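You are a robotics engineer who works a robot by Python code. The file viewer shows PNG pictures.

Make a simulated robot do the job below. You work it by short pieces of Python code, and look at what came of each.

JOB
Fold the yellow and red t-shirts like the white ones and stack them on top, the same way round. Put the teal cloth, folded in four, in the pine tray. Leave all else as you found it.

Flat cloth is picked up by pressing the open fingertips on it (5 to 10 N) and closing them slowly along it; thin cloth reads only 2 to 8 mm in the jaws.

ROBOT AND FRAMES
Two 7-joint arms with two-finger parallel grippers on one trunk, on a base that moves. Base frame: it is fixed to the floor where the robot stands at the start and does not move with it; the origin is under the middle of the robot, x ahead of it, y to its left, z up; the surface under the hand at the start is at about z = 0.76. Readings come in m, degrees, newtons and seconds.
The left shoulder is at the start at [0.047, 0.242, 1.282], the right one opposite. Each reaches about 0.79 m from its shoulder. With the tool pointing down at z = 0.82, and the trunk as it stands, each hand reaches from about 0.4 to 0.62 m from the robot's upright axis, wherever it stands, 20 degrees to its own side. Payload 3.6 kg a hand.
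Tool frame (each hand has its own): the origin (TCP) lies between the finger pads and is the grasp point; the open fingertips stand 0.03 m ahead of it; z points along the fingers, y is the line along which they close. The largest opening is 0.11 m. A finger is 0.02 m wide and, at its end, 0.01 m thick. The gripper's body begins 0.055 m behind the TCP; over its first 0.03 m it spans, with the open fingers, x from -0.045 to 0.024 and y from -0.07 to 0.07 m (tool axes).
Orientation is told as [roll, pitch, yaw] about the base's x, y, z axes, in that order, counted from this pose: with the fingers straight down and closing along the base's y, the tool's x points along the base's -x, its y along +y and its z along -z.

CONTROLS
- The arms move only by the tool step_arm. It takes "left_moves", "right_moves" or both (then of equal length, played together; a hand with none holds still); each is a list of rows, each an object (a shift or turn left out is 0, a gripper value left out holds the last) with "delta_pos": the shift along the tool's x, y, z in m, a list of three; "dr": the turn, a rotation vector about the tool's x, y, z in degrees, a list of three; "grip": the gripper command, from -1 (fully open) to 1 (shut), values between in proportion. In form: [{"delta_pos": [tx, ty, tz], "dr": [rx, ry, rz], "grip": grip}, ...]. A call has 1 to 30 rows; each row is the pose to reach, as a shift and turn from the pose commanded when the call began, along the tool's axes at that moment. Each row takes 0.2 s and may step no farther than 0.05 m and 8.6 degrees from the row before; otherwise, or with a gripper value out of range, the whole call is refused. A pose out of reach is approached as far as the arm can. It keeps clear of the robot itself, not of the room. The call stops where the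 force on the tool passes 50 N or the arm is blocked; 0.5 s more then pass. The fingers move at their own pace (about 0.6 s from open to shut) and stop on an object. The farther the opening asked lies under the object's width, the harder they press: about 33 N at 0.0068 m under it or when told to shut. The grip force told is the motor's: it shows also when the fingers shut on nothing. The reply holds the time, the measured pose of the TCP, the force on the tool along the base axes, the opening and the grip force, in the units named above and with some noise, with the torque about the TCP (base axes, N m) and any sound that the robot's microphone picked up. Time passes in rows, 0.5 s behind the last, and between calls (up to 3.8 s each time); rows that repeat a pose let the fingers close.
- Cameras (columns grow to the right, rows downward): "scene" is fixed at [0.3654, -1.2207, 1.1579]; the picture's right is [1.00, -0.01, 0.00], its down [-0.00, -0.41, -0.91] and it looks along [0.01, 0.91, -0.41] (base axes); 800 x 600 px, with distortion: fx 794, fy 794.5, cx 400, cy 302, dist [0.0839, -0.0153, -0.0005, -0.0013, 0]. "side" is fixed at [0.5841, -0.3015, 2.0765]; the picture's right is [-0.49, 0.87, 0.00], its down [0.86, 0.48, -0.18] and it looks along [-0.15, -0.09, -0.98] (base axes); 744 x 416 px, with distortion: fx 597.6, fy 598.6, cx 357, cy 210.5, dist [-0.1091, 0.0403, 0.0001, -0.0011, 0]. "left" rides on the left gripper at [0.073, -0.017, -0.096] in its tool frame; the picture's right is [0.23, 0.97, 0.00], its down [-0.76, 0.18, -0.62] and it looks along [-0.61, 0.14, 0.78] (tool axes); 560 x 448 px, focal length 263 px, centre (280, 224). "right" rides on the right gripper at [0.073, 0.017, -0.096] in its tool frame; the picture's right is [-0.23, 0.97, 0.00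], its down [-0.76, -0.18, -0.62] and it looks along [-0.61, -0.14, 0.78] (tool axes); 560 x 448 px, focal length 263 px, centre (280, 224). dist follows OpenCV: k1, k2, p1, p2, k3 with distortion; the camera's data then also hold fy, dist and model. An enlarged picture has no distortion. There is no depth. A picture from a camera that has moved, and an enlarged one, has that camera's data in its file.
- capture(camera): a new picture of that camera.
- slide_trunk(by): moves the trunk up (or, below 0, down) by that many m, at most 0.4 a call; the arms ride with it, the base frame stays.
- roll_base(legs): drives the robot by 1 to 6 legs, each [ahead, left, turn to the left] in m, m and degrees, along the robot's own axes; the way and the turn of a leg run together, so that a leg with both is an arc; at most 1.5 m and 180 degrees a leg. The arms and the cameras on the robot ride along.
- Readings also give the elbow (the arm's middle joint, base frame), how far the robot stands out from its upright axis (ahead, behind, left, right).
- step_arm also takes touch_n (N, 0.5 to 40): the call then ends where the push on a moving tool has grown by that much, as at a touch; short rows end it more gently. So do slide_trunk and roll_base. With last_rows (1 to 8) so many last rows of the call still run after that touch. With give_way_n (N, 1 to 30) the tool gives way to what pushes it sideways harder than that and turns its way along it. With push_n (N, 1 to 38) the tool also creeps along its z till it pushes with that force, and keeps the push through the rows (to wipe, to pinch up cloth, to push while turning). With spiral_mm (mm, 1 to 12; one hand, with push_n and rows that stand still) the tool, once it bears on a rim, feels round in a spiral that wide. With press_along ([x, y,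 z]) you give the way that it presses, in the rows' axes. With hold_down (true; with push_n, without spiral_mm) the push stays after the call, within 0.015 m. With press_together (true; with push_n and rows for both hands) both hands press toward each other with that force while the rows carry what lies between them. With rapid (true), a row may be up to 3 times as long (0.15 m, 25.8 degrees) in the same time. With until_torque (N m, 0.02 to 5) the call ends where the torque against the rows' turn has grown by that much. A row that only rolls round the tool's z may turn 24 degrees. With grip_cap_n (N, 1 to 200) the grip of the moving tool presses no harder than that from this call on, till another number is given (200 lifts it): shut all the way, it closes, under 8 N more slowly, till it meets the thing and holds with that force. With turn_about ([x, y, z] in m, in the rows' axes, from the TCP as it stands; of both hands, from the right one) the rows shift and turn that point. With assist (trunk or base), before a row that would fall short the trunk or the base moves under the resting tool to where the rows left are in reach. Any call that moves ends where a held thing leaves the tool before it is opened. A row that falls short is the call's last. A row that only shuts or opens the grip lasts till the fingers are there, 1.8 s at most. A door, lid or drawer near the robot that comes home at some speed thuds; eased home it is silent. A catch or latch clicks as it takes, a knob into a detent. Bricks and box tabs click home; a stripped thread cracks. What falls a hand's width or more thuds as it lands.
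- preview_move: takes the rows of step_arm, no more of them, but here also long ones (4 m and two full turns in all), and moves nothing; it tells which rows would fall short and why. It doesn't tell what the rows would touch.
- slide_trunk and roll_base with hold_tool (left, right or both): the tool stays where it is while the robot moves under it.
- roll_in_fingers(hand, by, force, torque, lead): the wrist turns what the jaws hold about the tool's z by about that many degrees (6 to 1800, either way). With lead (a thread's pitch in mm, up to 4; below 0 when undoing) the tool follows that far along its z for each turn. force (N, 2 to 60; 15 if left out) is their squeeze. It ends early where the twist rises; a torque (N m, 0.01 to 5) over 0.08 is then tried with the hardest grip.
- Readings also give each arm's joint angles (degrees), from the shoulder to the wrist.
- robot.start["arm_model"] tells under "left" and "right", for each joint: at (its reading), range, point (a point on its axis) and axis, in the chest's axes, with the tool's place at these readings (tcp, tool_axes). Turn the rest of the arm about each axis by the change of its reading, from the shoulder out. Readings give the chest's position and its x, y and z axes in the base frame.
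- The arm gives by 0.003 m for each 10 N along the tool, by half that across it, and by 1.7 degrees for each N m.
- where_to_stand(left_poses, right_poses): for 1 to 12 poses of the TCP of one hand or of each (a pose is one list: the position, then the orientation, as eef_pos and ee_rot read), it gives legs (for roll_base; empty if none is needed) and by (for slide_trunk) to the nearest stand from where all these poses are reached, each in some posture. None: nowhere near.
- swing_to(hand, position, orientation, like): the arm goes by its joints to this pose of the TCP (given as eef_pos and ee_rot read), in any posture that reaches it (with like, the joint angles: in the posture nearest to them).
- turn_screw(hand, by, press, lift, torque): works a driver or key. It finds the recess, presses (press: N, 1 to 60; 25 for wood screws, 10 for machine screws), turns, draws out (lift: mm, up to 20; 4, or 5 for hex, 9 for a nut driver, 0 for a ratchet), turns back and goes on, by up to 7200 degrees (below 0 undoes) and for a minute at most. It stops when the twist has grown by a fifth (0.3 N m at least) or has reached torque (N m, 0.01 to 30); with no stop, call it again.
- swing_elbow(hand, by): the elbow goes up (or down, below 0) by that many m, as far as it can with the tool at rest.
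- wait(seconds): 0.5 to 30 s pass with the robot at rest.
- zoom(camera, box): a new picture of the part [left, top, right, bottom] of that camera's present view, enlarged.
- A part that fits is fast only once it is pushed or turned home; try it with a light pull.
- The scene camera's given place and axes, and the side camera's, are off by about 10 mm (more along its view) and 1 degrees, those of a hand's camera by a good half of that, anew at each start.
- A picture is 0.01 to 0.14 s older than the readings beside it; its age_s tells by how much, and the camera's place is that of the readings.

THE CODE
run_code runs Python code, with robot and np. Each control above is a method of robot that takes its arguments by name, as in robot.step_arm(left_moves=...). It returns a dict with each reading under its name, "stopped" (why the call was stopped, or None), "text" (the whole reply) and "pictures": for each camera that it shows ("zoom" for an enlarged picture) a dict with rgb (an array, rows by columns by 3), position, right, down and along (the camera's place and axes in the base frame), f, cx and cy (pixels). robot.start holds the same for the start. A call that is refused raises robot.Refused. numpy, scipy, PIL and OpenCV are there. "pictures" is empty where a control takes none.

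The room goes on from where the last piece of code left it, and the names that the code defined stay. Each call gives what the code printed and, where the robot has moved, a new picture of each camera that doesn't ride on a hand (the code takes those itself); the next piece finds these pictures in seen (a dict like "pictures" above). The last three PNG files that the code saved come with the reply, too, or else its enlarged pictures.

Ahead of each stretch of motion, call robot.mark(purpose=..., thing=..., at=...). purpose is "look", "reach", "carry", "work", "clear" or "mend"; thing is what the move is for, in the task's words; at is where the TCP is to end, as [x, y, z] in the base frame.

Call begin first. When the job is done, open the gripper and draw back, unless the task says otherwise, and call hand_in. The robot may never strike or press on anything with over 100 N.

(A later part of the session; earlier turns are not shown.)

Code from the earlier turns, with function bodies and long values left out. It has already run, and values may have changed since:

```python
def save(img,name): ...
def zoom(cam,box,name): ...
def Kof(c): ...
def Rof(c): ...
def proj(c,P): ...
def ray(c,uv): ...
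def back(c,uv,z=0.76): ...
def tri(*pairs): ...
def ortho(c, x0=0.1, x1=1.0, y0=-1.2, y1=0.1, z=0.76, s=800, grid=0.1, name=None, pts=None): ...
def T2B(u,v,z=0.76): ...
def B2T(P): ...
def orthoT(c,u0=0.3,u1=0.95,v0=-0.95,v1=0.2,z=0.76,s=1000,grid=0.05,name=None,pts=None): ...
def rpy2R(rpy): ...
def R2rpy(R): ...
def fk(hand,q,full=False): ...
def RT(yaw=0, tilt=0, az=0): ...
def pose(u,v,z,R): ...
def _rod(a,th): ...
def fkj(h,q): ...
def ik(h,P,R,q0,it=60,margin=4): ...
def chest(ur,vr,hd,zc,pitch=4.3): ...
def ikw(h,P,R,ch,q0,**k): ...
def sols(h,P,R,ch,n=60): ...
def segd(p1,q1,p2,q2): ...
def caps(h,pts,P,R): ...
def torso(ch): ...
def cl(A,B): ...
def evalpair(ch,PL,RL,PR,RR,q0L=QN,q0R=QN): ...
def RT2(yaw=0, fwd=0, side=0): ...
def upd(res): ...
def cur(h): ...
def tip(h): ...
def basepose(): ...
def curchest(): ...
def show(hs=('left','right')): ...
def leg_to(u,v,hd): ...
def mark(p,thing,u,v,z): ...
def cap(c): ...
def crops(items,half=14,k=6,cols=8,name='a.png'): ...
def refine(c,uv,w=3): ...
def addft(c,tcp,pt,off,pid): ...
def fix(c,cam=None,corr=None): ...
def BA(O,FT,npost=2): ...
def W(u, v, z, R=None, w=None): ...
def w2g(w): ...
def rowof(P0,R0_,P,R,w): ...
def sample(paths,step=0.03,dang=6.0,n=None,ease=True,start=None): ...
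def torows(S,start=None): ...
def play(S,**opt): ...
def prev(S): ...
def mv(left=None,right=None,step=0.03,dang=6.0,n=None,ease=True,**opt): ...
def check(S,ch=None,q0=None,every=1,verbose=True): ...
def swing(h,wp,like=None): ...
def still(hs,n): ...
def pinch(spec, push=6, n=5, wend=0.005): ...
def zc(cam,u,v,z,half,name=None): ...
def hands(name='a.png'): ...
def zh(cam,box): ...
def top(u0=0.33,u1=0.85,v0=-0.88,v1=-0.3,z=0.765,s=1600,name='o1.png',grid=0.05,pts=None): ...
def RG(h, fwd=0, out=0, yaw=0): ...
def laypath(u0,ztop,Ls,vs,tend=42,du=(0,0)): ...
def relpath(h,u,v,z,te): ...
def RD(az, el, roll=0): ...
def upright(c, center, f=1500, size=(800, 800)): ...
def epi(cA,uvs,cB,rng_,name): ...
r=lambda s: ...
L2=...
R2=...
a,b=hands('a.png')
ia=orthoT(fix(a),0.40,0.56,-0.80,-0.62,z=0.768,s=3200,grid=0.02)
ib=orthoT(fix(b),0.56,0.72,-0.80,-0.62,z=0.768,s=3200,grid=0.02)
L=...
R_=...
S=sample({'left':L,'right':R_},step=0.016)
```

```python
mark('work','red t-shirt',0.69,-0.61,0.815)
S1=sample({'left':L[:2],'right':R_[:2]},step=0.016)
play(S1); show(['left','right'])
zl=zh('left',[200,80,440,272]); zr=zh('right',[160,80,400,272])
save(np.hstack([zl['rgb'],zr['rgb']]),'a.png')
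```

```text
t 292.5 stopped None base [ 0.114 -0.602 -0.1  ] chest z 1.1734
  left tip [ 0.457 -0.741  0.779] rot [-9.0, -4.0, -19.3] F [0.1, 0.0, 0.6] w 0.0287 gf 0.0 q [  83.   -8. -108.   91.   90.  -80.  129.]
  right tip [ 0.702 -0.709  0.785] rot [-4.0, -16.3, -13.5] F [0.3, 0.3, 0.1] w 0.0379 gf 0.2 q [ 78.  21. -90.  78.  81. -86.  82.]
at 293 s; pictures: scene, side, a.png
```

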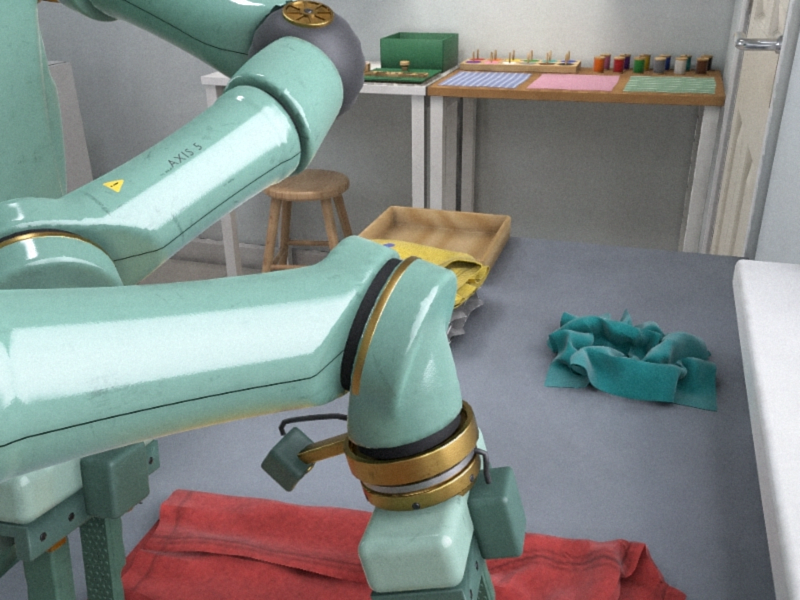

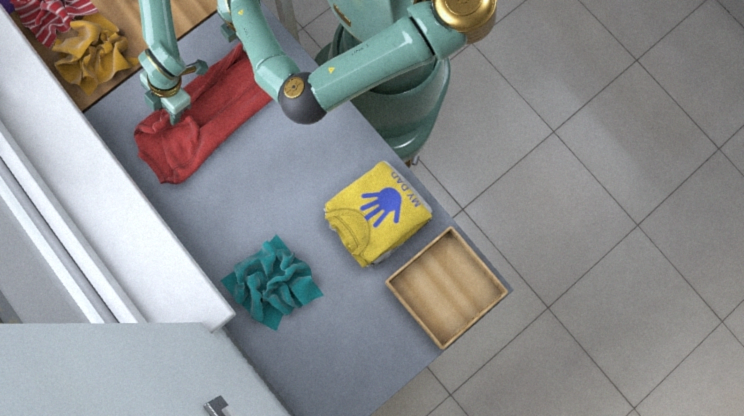

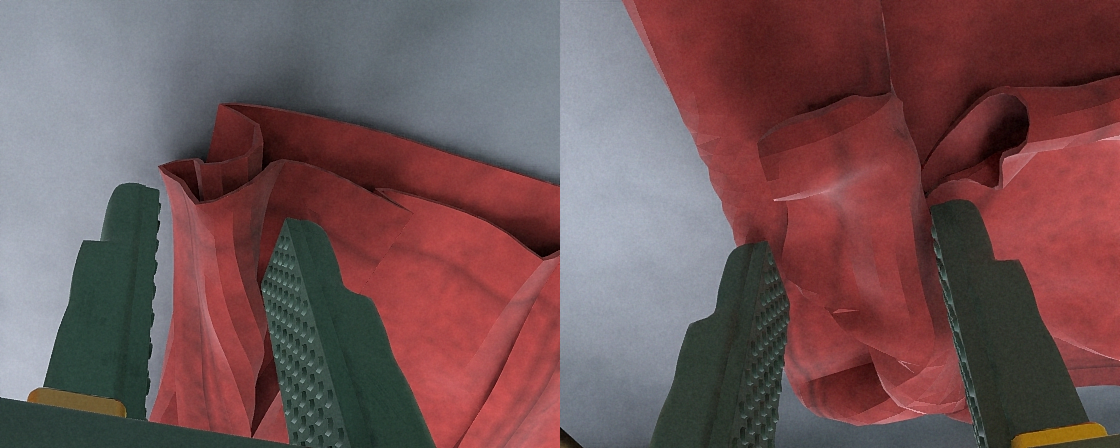

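```python
L3=[W(0.456,-0.737,0.776,RT2(0,7,-1),0.030),W(0.457,-0.70,0.7765,RT2(0,8,2),0.030),W(0.458,-0.666,0.779,RT2(0,8,2),0.030),W(0.452,-0.63,0.81,RT2(-5,6,-2),0.030)]
R3=[W(0.702,-0.703,0.783,RT2(6,15,4),0.040),W(0.70,-0.65,0.786,RT2(6,15,6),0.034),W(0.698,-0.603,0.787,RT2(6,15,6),0.030),W(0.685,-0.612,0.825,RT2(6,15,6),0.030)]
S=sample({'left':L3,'right':R3},step=0.018)
play(S); show(['left','right'])
top(0.36,0.86,-0.88,-0.42,s=2000,name='o1.png')
a,b=hands('a.png')
zc('scene',0.6,-0.66,0.77,300,'b.png')
```

```text
t 295.6 stopped None base [ 0.114 -0.602 -0.1  ] chest z 1.1734
  left tip [ 0.452 -0.63   0.81 ] rot [-1.4, -6.1, -25.2] F [-0.4, -0.1, 0.0] w 0.0287 gf 0.1 q [  92.    5. -112.  112.   93.  -87.  133.]
  right tip [ 0.686 -0.612  0.825] rot [4.8, -15.7, -15.9] F [0.1, 0.2, 0.3] w 0.0329 gf 0.0 q [ 79.  13. -86.  78.  85. -88.  88.]
at 296 s; pictures: scene, side, o1.png, a.png, b.png
```

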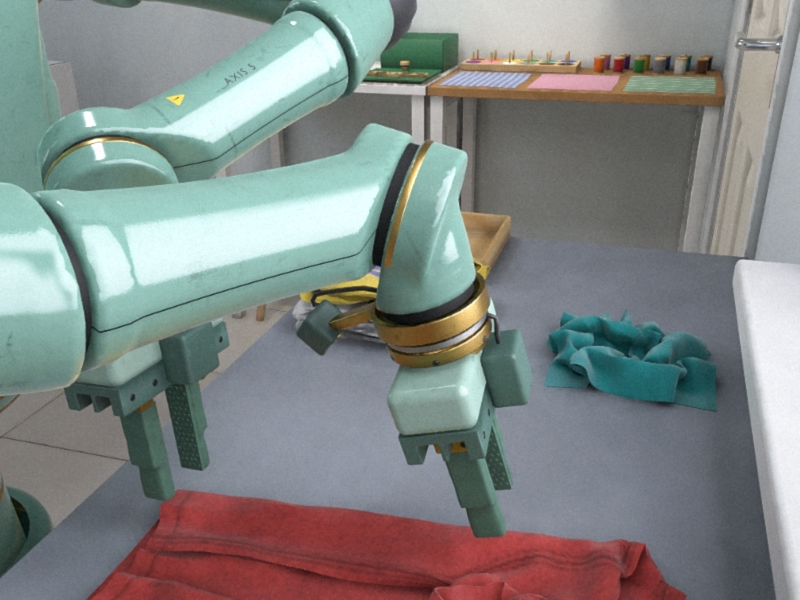

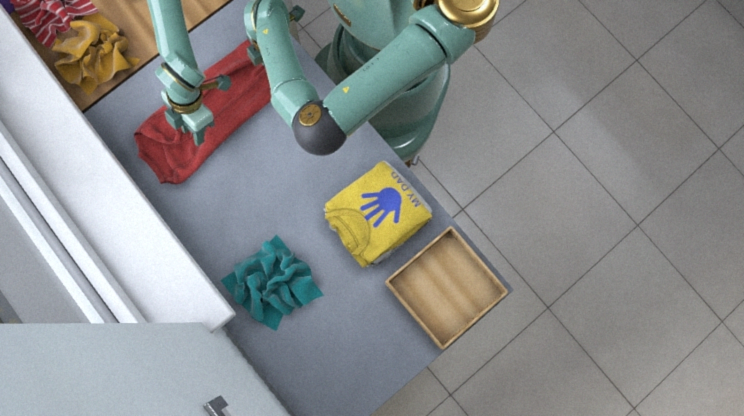

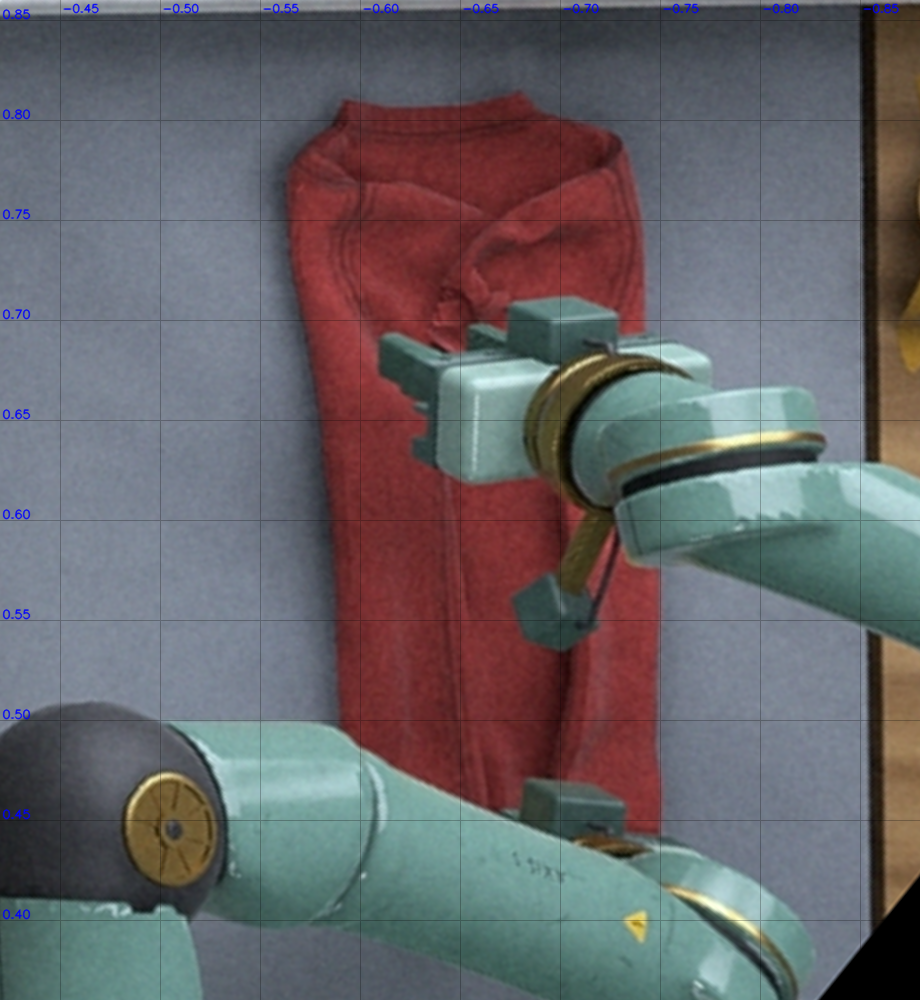

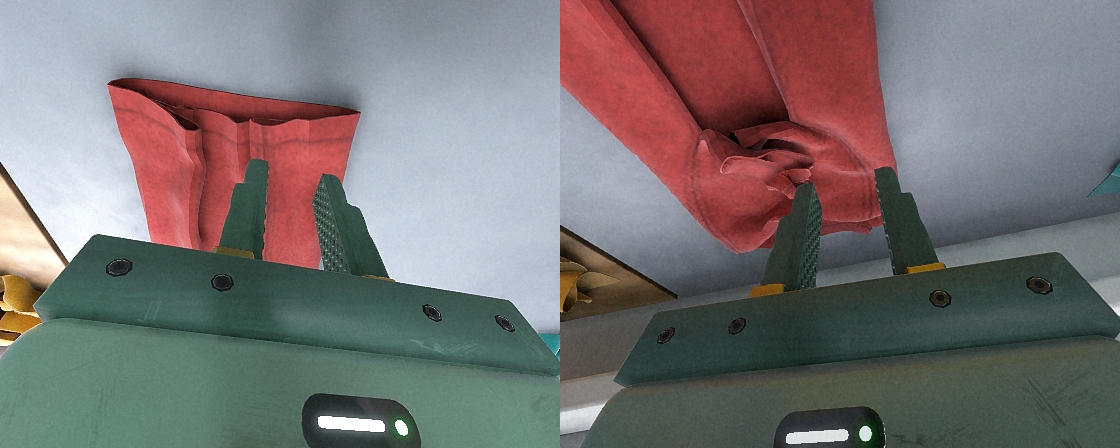

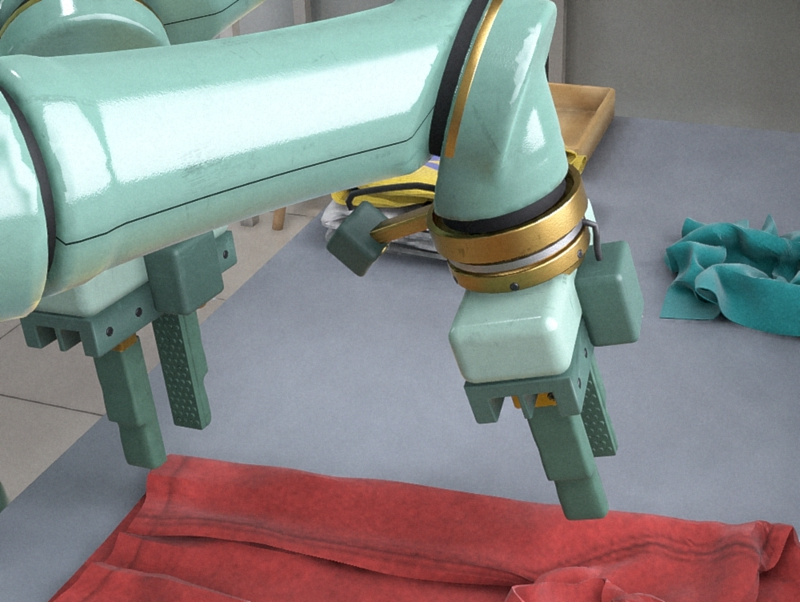

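```python
zr=zh('right',[110,80,340,264]); save(zr['rgb'],'a.png')
zl=zh('left',[90,40,390,280])
orthoT(fix(zl),0.40,0.52,-0.78,-0.56,z=0.766,s=4000,grid=0.01,name='o1.png')
orthoT(fix(zr),0.62,0.80,-0.76,-0.56,z=0.778,s=4000,grid=0.02,name='b.png')
```

```text
at 296 s; pictures: a.png, o1.png, b.png
```

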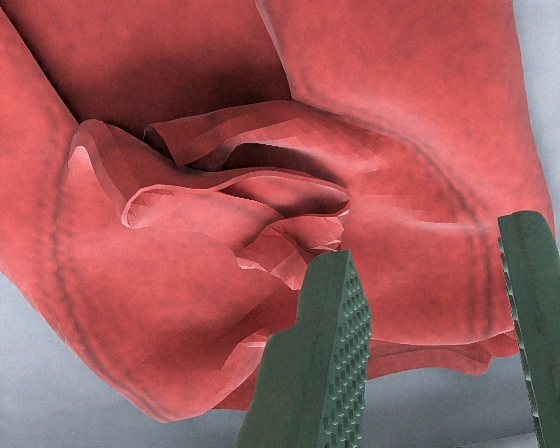

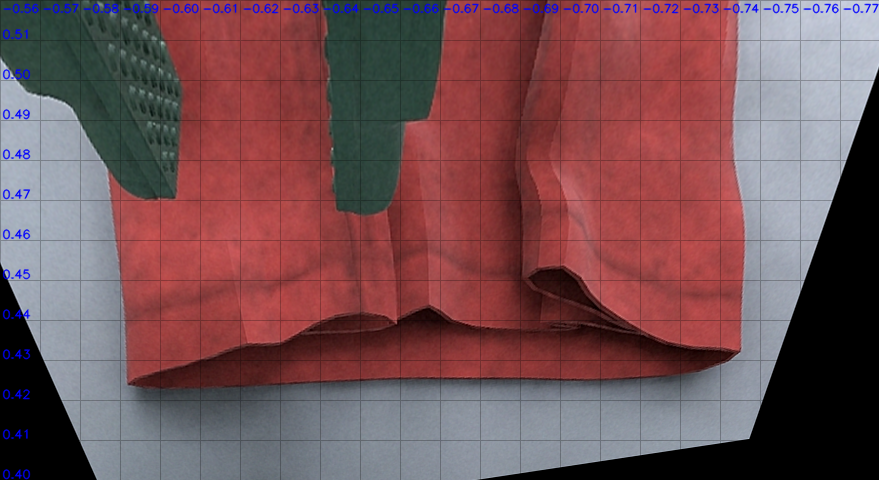

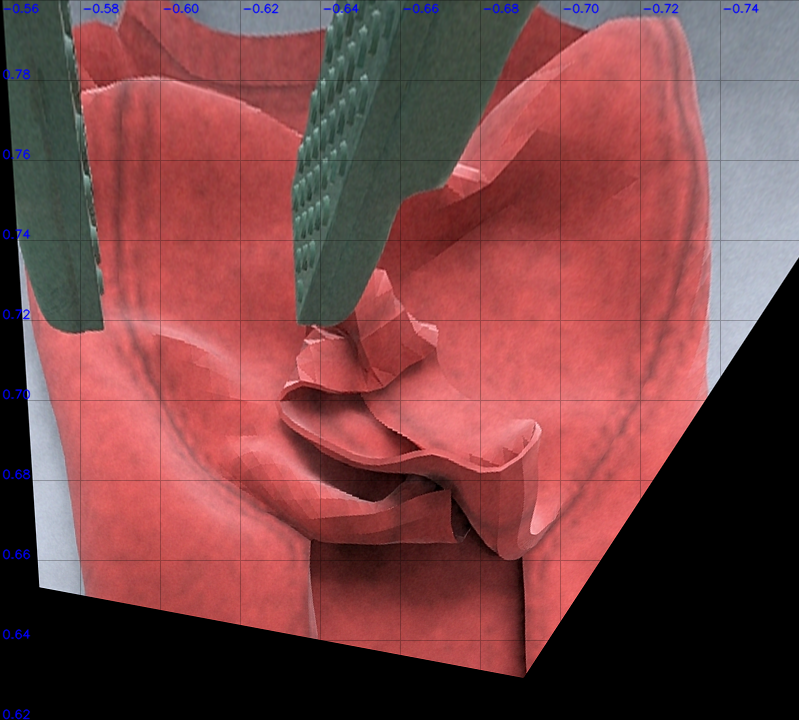

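```python
R_=[W(0.70,-0.68,0.818,RT2(8,16,8),0.012),W(0.70,-0.714,0.80,RT2(12,15,9),0.0),W(0.696,-0.710,0.785,RT2(15,14,9)),W(0.672,-0.678,0.784,RT2(20,12,9)),W(0.645,-0.645,0.782,RT2(25,10,9)),W(0.60,-0.66,0.812,RT2(42,6,9),0.012),W(0.52,-0.715,0.815,RT2(72,1,8),0.03),W(0.467,-0.726,0.797,RG('right',0,8),0.036)]
L=[W(0.452,-0.61,0.815,RT2(-14,6,-4)),W(0.452,-0.60,0.817,RT2(-20,6,-6)),W(0.452,-0.596,0.818,RT2(-24,6,-8)),W(0.452,-0.588,0.818,RT2(-36,6,-10)),W(0.452,-0.58,0.818,RT2(-48,5,-12)),W(0.455,-0.58,0.817,RT2(-64,3,-12)),W(0.462,-0.597,0.81,RT2(-82,1,-10),0.036),W(0.466,-0.611,0.797,RG('left',0,8),0.036)]
S=sample({'left':L,'right':R_},step=0.026,dang=7)
print(len(S['left']),prev(S)); print(check(S,every=2))
```

```text
23 every row is in reach
0 eL 0.000 eR 0.000 arm 0.063 tor 0.039 sill 0.138 [  92.    5. -112.  112.   93.  -87.  133.] [ 79.  13. -85.  78.  85. -88.  87.]
2 eL 0.000 eR 0.000 arm 0.071 tor 0.037 sill 0.132 [  93.    7. -111.  114.   92.  -86.  130.] [ 79.  17. -85.  79.  85. -87.  84.]
4 eL 0.000 eR 0.000 arm 0.093 tor 0.035 sill 0.124 [  93.   10. -111.  117.   91.  -85.  124.] [ 77.  23. -83.  82.  84. -83.  78.]
6 eL 0.000 eR 0.000 arm 0.128 tor 0.037 sill 0.112 [  92.   15. -111.  121.   87.  -83.  114.] [ 74.  27. -83.  81.  84. -79.  66.]
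8 eL 0.000 eR 0.000 arm 0.117 tor 0.049 sill 0.127 [  91.   20. -111.  124.   83.  -81.   99.] [ 74.  24. -85.  83.  85. -81.  65.]
10 eL 0.000 eR 0.000 arm 0.088 tor 0.068 sill 0.149 [  91.   23. -111.  125.   82.  -77.   83.] [ 74.  21. -86.  86.  86. -84.  66.]
12 eL 0.000 eR 0.000 arm 0.052 tor 0.079 sill 0.174 [  91.   23. -111.  123.   84.  -75.   67.] [ 77.  26. -87.  96.  92. -89.  59.]
14 eL 0.000 eR 0.000 arm 0.041 tor 0.080 sill 0.199 [  92.   22. -111.  121.   86.  -75.   57.] [ 77.  31. -88. 104.  94. -90.  49.]
16 eL 0.000 eR 0.000 arm 0.048 tor 0.083 sill 0.226 [  92.   20. -111.  118.   89.  -75.   47.] [ 76.  37. -88. 112.  95. -92.  38.]
18 eL 0.000 eR 0.000 arm 0.052 tor 0.086 sill 0.258 [  91.   17. -111.  115.   91.  -75.   40.] [ 74.  41. -90. 120.  94. -93.  28.]
20 eL 0.000 eR 0.000 arm 0.054 tor 0.089 sill 0.282 [  91.   15. -111.  112.   92.  -75.   35.] [ 72.  43. -91. 124.  91. -92.  22.]
22 eL 0.000 eR 0.000 arm 0.051 tor 0.090 sill 0.291 [  91.   14. -111.  111.   92.  -75.   34.] [ 71.  44. -91. 125.  90. -92.  20.]
22 eL 0.000 eR 0.000 arm 0.051 tor 0.090 sill 0.291 [  91.   14. -111.  111.   92.  -75.   34.] [ 71.  44. -91. 125.  90. -92.  20.]
{'e': 0.0, 'arm': 0.041, 'tor': 0.035, 'sill': 0.112}
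at 296 s; pictures: scene, side
```

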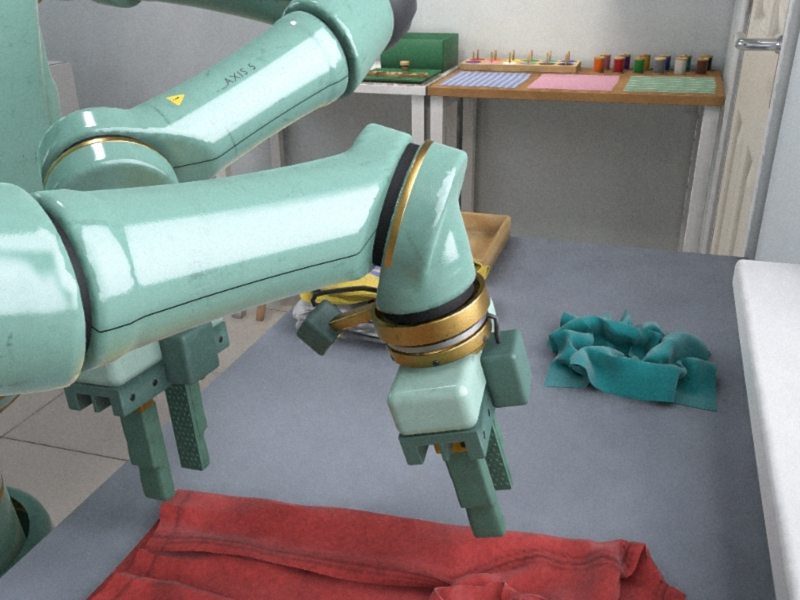

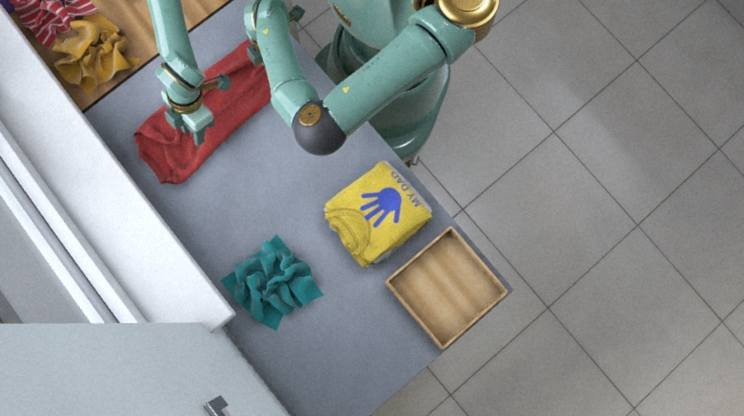

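```python
mark('reach','red t-shirt',0.467,-0.73,0.827)
play(S); show(['left','right'])
top(0.36,0.86,-0.88,-0.42,s=2000,name='o1.png')
a,b=hands('a.png')
def hemviews(u0,u1,va,vb,z=0.767,s=3400,name='b.png',grid=0.01,ab=None):
    a,b=ab or (cap('left'),cap('right'))
    ia=orthoT(fix(a),u0,u1,va[0],va[1],z=z,s=s,grid=grid); ib=orthoT(fix(b),u0,u1,vb[0],vb[1],z=z,s=s,grid=grid)
    save(np.hstack([ia,ib]),name)
hemviews(0.40,0.52,(-0.69,-0.56),(-0.78,-0.65),s=4200,ab=(a,b))
```

```text
t 300.7 stopped None base [ 0.114 -0.602 -0.1  ] chest z 1.1725
  left tip [ 0.466 -0.612  0.797] rot [-0.2, -7.9, -110.4] F [-0.5, 0.2, 0.5] w 0.0357 gf 0.1 q [  91.   14. -111.  111.   93.  -75.   33.]
  right tip [ 0.466 -0.726  0.796] rot [-0.1, -7.8, 69.6] F [0.1, 0.2, 0.4] w 0.035 gf 0.1 q [ 72.  44. -92. 125.  90. -92.  21.]
at 301 s; pictures: scene, side, o1.png, a.png, b.png
```

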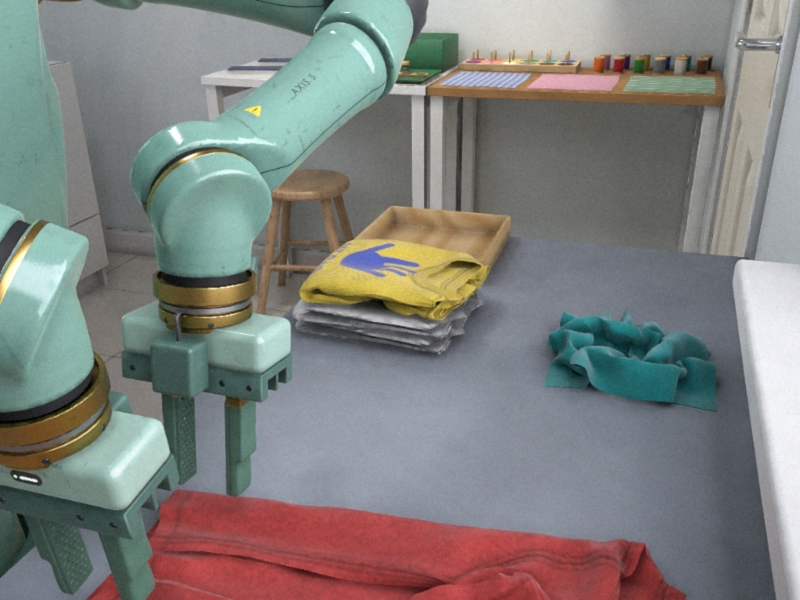

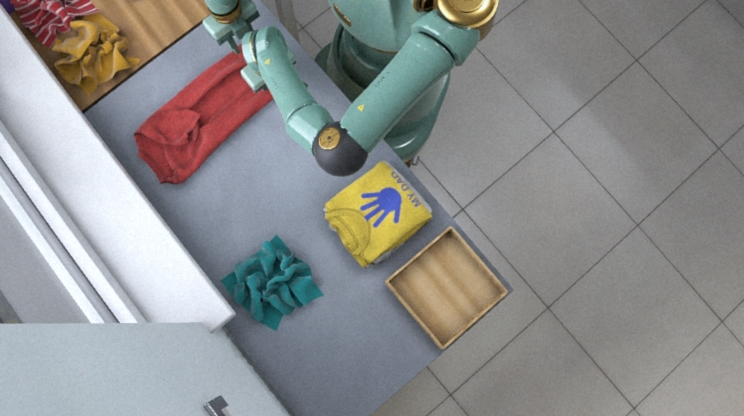

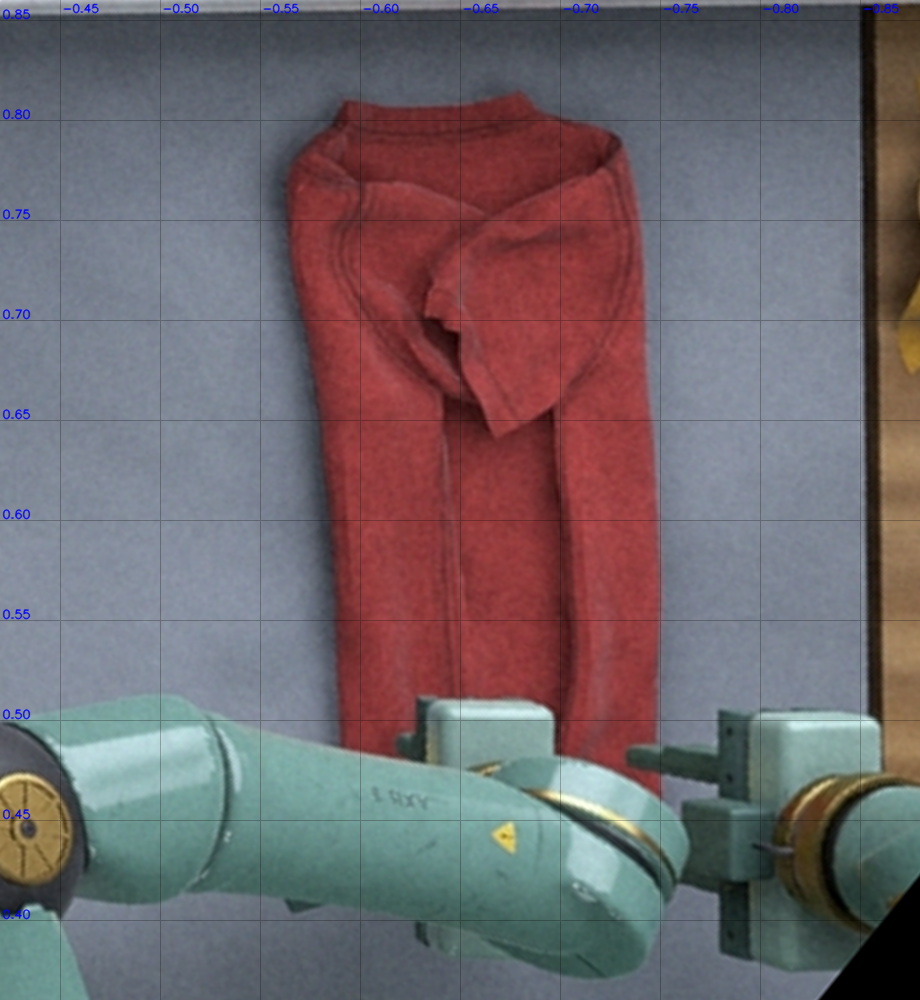

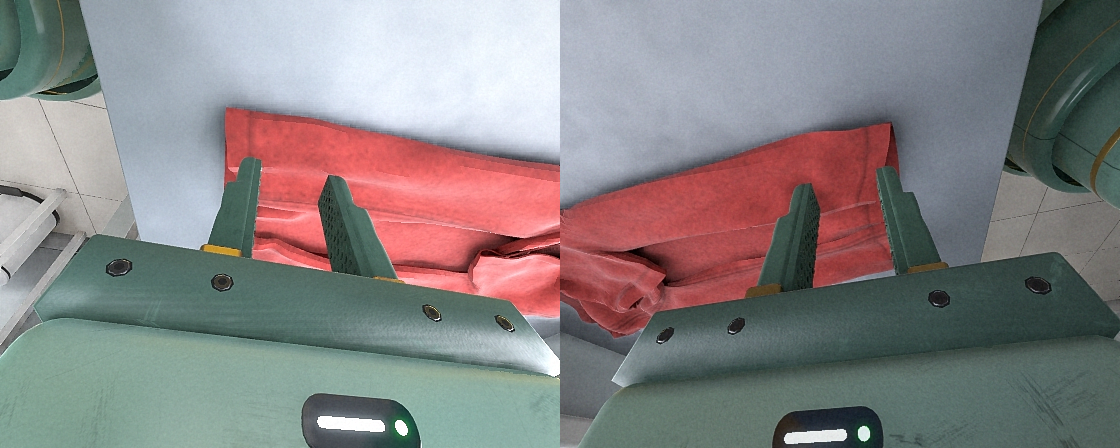

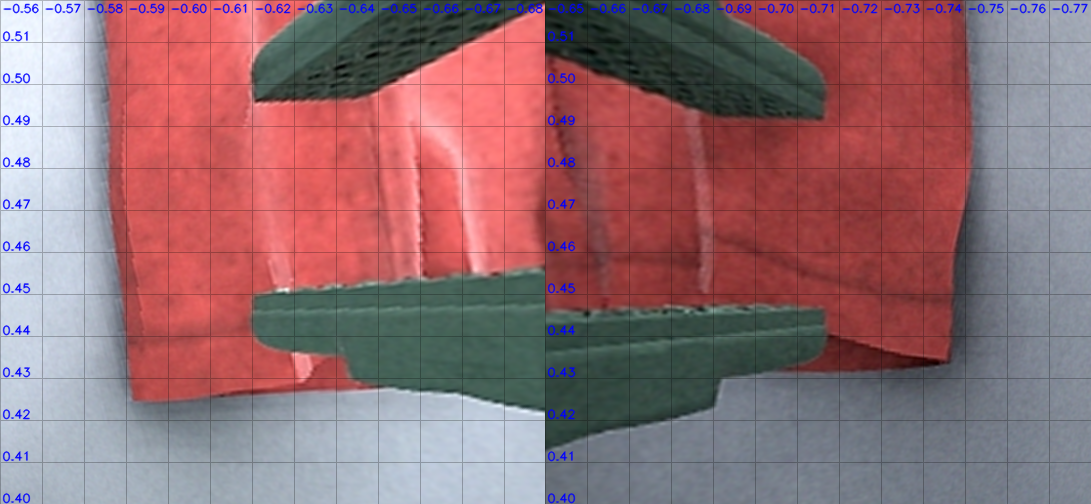

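```python
mark('reach','red t-shirt',0.472,-0.732,0.797)
mv(left=[W(0.466,-0.610,0.772,RG('left',0,8))],right=[W(0.472,-0.728,0.772,RG('right',0,8))],step=0.015)
upd(robot.step_arm(**still(['left','right'],5),push_n=6)); show(['left','right'])
pinch({'left':None,'right':None},push=6,n=5); show(['left','right'])
a,b=hands('a.png')
top(0.36,0.86,-0.88,-0.42,s=2000,name='o1.png')
```

```text
t 303.3 stopped None base [ 0.114 -0.602 -0.1  ] chest z 1.1726
  left tip [ 0.466 -0.61   0.767] rot [0.4, -8.1, -110.5] F [0.2, 0.3, 3.5] w 0.0357 gf 0.0 q [  87.   14. -113.  109.   88.  -73.   32.]
  right tip [ 0.472 -0.727  0.766] rot [-0.1, -8.2, 69.7] F [0.7, -0.8, 6.7] w 0.035 gf 0.0 q [ 68.  43. -92. 121.  85. -88.  16.]
t 309.9 stopped None base [ 0.114 -0.602 -0.1  ] chest z 1.1725
  left tip [ 0.466 -0.611  0.767] rot [0.4, -8.4, -110.6] F [-0.1, 0.4, 6.0] w 0.0073 gf 14.8 q [  87.   14. -113.  109.   87.  -73.   32.]
  right tip [ 0.472 -0.727  0.766] rot [-0.1, -8.2, 69.7] F [1.0, 0.1, 5.9] w 0.0055 gf 7.6 q [ 68.  43. -92. 121.  85. -88.  16.]
at 310 s; pictures: scene, side, a.png, o1.png
```

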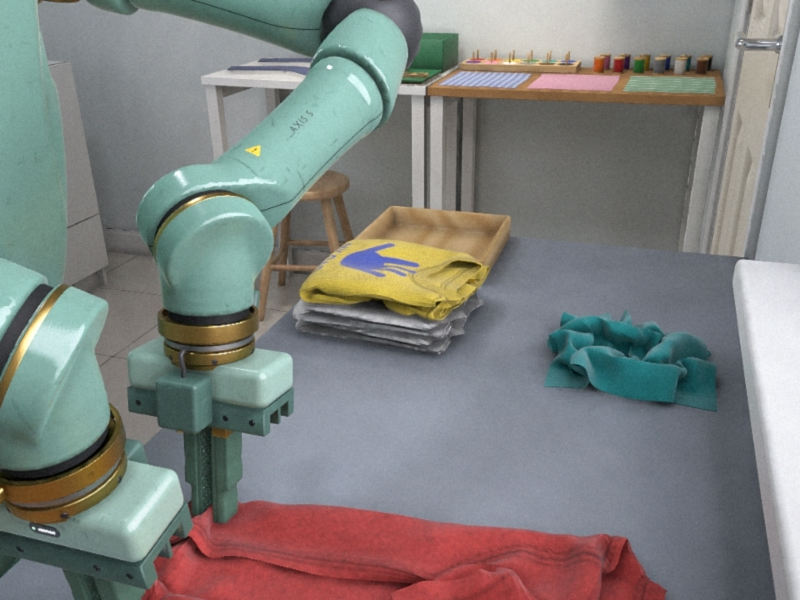

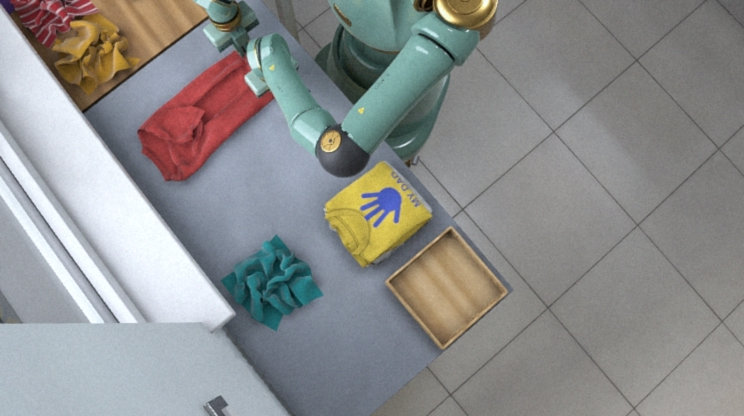

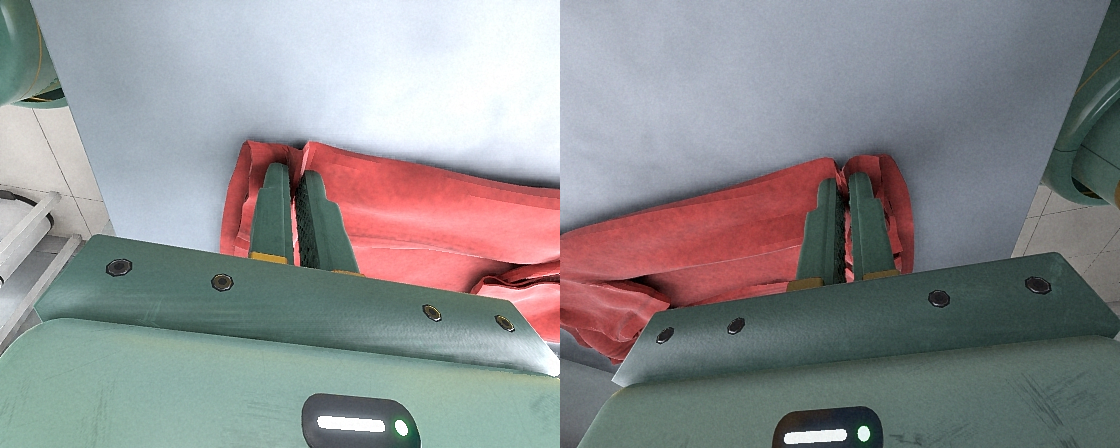

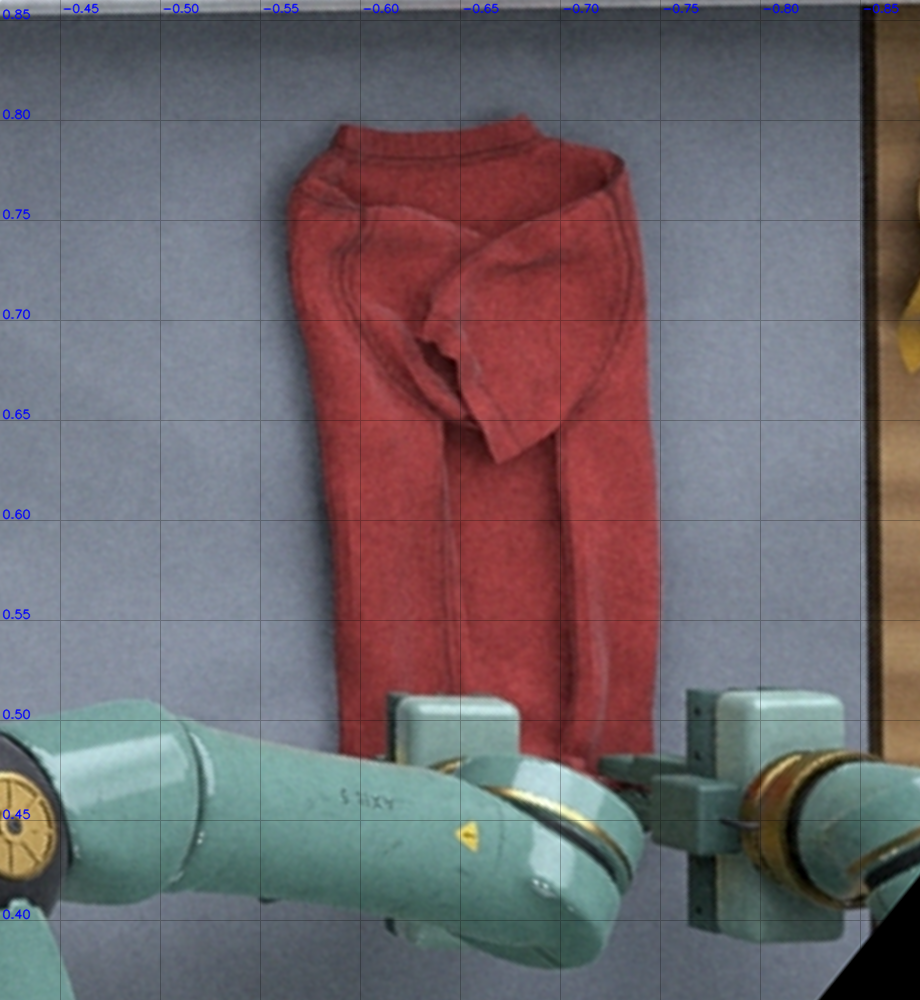

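```python
L=[W(0.463,-0.611,0.83,RG('left',-3,8)),W(0.458,-0.609,0.915,RG('left',-8,8))]
R_=[W(0.469,-0.728,0.83,RG('right',-3,8)),W(0.463,-0.727,0.915,RG('right',-8,8))]
S=sample({'left':L,'right':R_},step=0.022)
print(len(S['left']),prev(S)); print(check(S,every=2,verbose=False))
mark('work','red t-shirt',0.467,-0.731,0.944)
play(S); show(['left','right'])
a,b=hands('a.png')
top(0.36,0.86,-0.88,-0.42,s=2000,name='o1.png')
```

```text
10 every row is in reach
{'e': 0.0, 'arm': 0.053, 'tor': 0.079, 'sill': 0.283}
t 312.5 stopped None base [ 0.114 -0.602 -0.1  ] chest z 1.1724
  left tip [ 0.459 -0.61   0.914] rot [-8.5, -7.8, -108.7] F [-0.1, -0.2, 0.2] w 0.0047 gf 33.0 q [ 104.   17. -103.  114.  121.  -82.   29.]
  right tip [ 0.463 -0.727  0.912] rot [8.2, -7.6, 68.5] F [0.2, 0.1, 0.0] w 0.0053 gf 7.6 q [  90.   44.  -89.  127.  122. -100.   24.]
at 314 s; pictures: scene, side, a.png, o1.png
```

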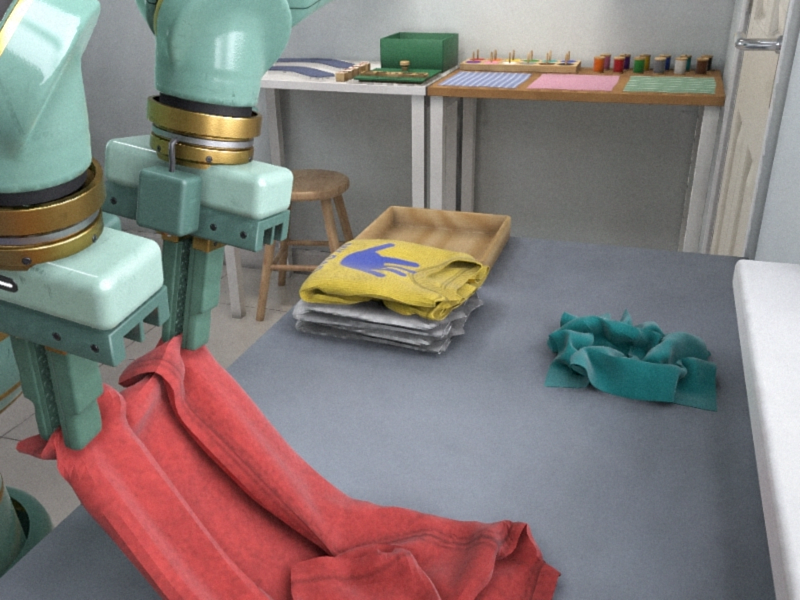

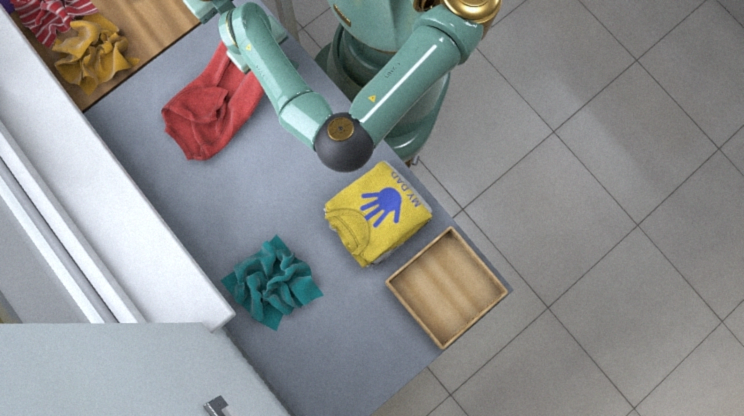

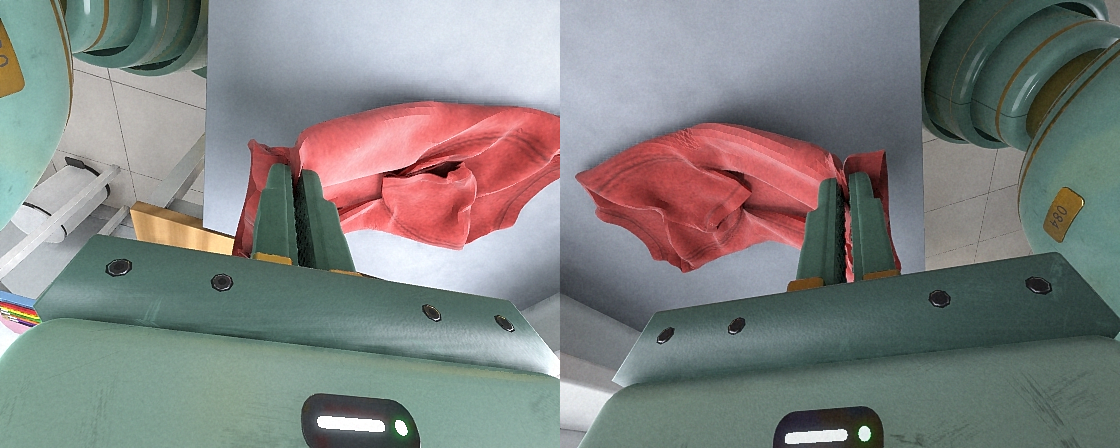

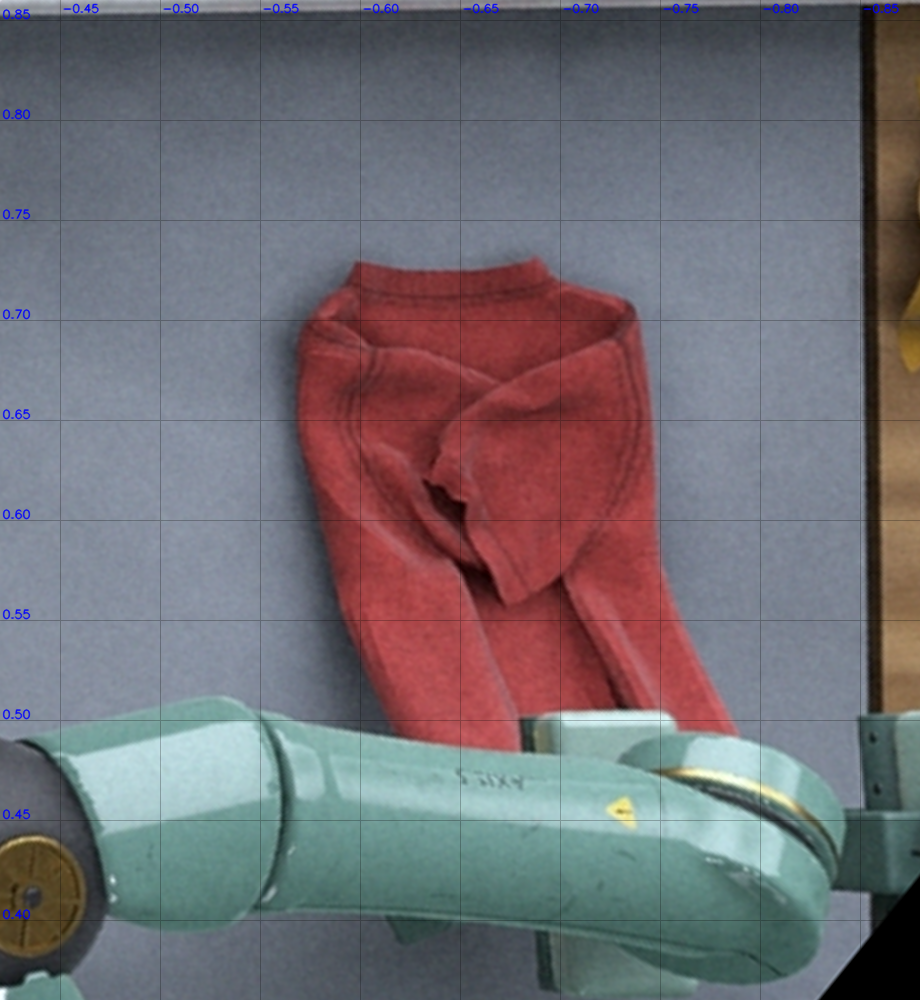

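```python
pts=[(0.495,0.908,-10,0.002),(0.552,0.876,-13,0.006),(0.603,0.835,-16,0.010),(0.645,0.806,-18,0.012),(0.668,0.792,-18,0.013)]
L=[W(u-0.002,-0.610+dv,z,RG('left',f,8)) for u,z,f,dv in pts]
R_=[W(u+0.004,-0.727+dv,z,RG('right',f,8)) for u,z,f,dv in pts]
S=sample({'left':L,'right':R_},step=0.02)
print(len(S['left']),prev(S)); print(check(S,every=2,verbose=False))
```

```text
17 every row is in reach
{'e': 0.002, 'arm': 0.052, 'tor': 0.082, 'sill': 0.053}
at 316 s; pictures: scene, side
```

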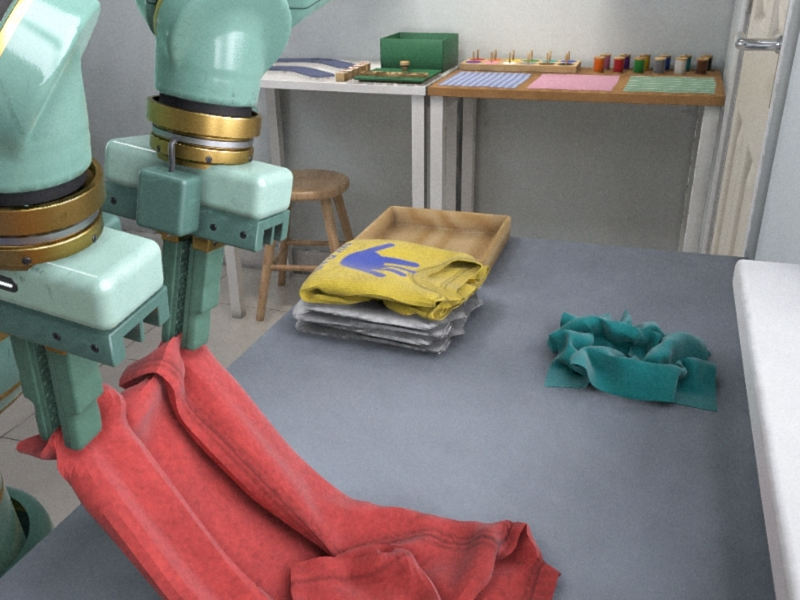

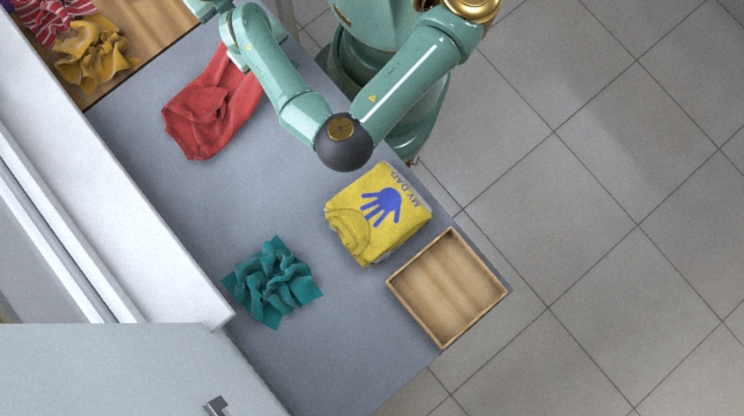

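```python
pts=[(0.495,0.908,-10,0.002),(0.552,0.876,-13,0.006),(0.603,0.835,-14,0.010),(0.645,0.806,-13,0.012),(0.668,0.791,-12,0.013)]
L=[W(u-0.002,-0.610+dv,z,RG('left',f,8)) for u,z,f,dv in pts]
R_=[W(u+0.004,-0.727+dv,z,RG('right',f,8)) for u,z,f,dv in pts]
S=sample({'left':L,'right':R_},step=0.02)
rel=[(0.655,0.792,-4,0.045),(0.665,0.787,4,0.045),(0.70,0.787,8,0.034),(0.742,0.787,10,0.024)]
Lr=[W(u-0.002,-0.597,z,RG('left',f,8),w) for u,z,f,w in rel]; Rr=[W(u+0.004,-0.714,z,RG('right',f,8),w) for u,z,f,w in rel]
Sx=sample({'left':L+Lr,'right':R_+Rr},step=0.02)
print(prev(Sx)); print(check(Sx,every=3))
```

```text
every row is in reach
0 eL 0.000 eR 0.000 arm 0.052 tor 0.082 sill 0.307 [ 104.   17. -103.  114.  121.  -82.   29.] [  90.   44.  -89.  127.  122. -100.   24.]
3 eL 0.000 eR 0.000 arm 0.053 tor 0.113 sill 0.276 [ 103.   17. -102.  107.  124.  -84.   22.] [  90.   42.  -88.  119.  125. -101.   18.]
6 eL 0.000 eR 0.000 arm 0.053 tor 0.171 sill 0.215 [  98.   15. -102.   93.  128.  -87.   11.] [  87.   37.  -87.  104.  126. -103.    9.]
9 eL 0.000 eR 0.000 arm 0.053 tor 0.185 sill 0.156 [  93.   11. -101.   77.  129.  -89.    0.] [  83.   30.  -87.   87.  125. -103.   -1.]
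12 eL 0.000 eR 0.000 arm 0.053 tor 0.169 sill 0.100 [  88.    5. -100.   58.  129.  -91.  -11.] [  80.   22.  -85.   69.  122. -103.  -12.]
15 eL 0.000 eR 0.000 arm 0.053 tor 0.167 sill 0.084 [  86.    5. -100.   56.  120.  -85.  -15.] [ 78.  21. -83.  67. 112. -96. -16.]
18 eL 0.000 eR 0.000 arm 0.053 tor 0.174 sill 0.081 [  87.    7. -104.   64.  104.  -72.  -11.] [ 76.  24. -83.  74.  95. -84. -16.]
21 eL 0.000 eR 0.000 arm 0.053 tor 0.158 sill 0.044 [  86.    1. -101.   48.  104.  -71.  -22.] [ 77.  18. -81.  61.  93. -81. -25.]
23 eL 0.000 eR 0.000 arm 0.053 tor 0.154 sill 0.037 [  85.   -0. -100.   44.  105.  -71.  -24.] [ 77.  17. -81.  58.  93. -80. -27.]
{'e': 0.0, 'arm': 0.052, 'tor': 0.082, 'sill': 0.037}
at 316 s; pictures: scene, side
```

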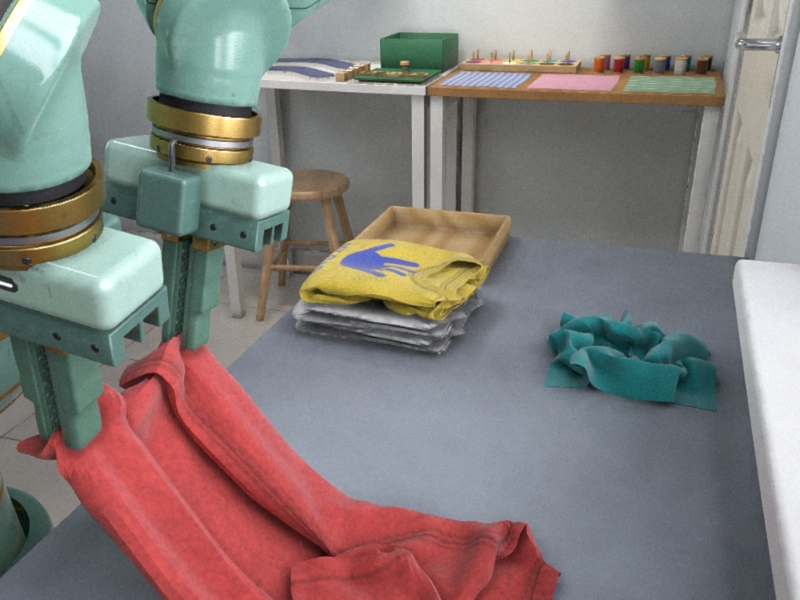

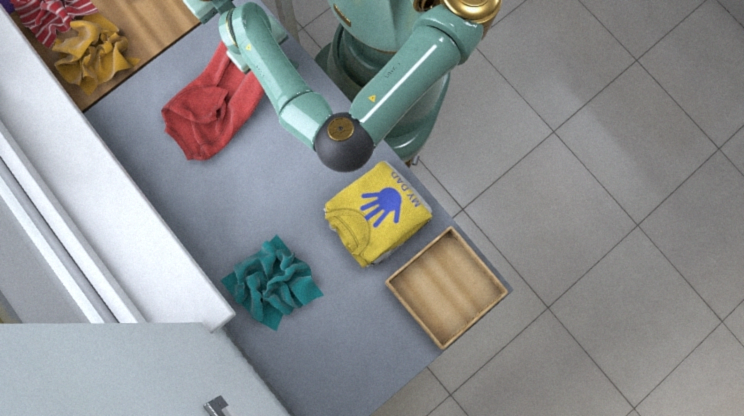

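```python
mark('work','red t-shirt',0.678,-0.718,0.82)
play(S); show(['left','right'])
a,b=hands('a.png')
top(0.42,0.80,-0.85,-0.48,s=2400,name='o1.png')
zc('scene',0.63,-0.64,0.78,220,'b.png')
```

```text
t 319.4 stopped None base [ 0.114 -0.602 -0.1  ] chest z 1.1725
  left tip [ 0.666 -0.597  0.791] rot [-12.1, -7.8, -109.1] F [-0.5, 0.0, 0.3] w 0.0041 gf 33.0 q [ 84.  -2. -97.  39. 127. -94. -22.]
  right tip [ 0.672 -0.713  0.791] rot [12.2, -8.2, 68.2] F [-0.3, 0.0, 0.2] w 0.0053 gf 7.5 q [  79.   16.  -83.   54.  119. -101.  -22.]
at 319 s; pictures: scene, side, a.png, o1.png, b.png
```

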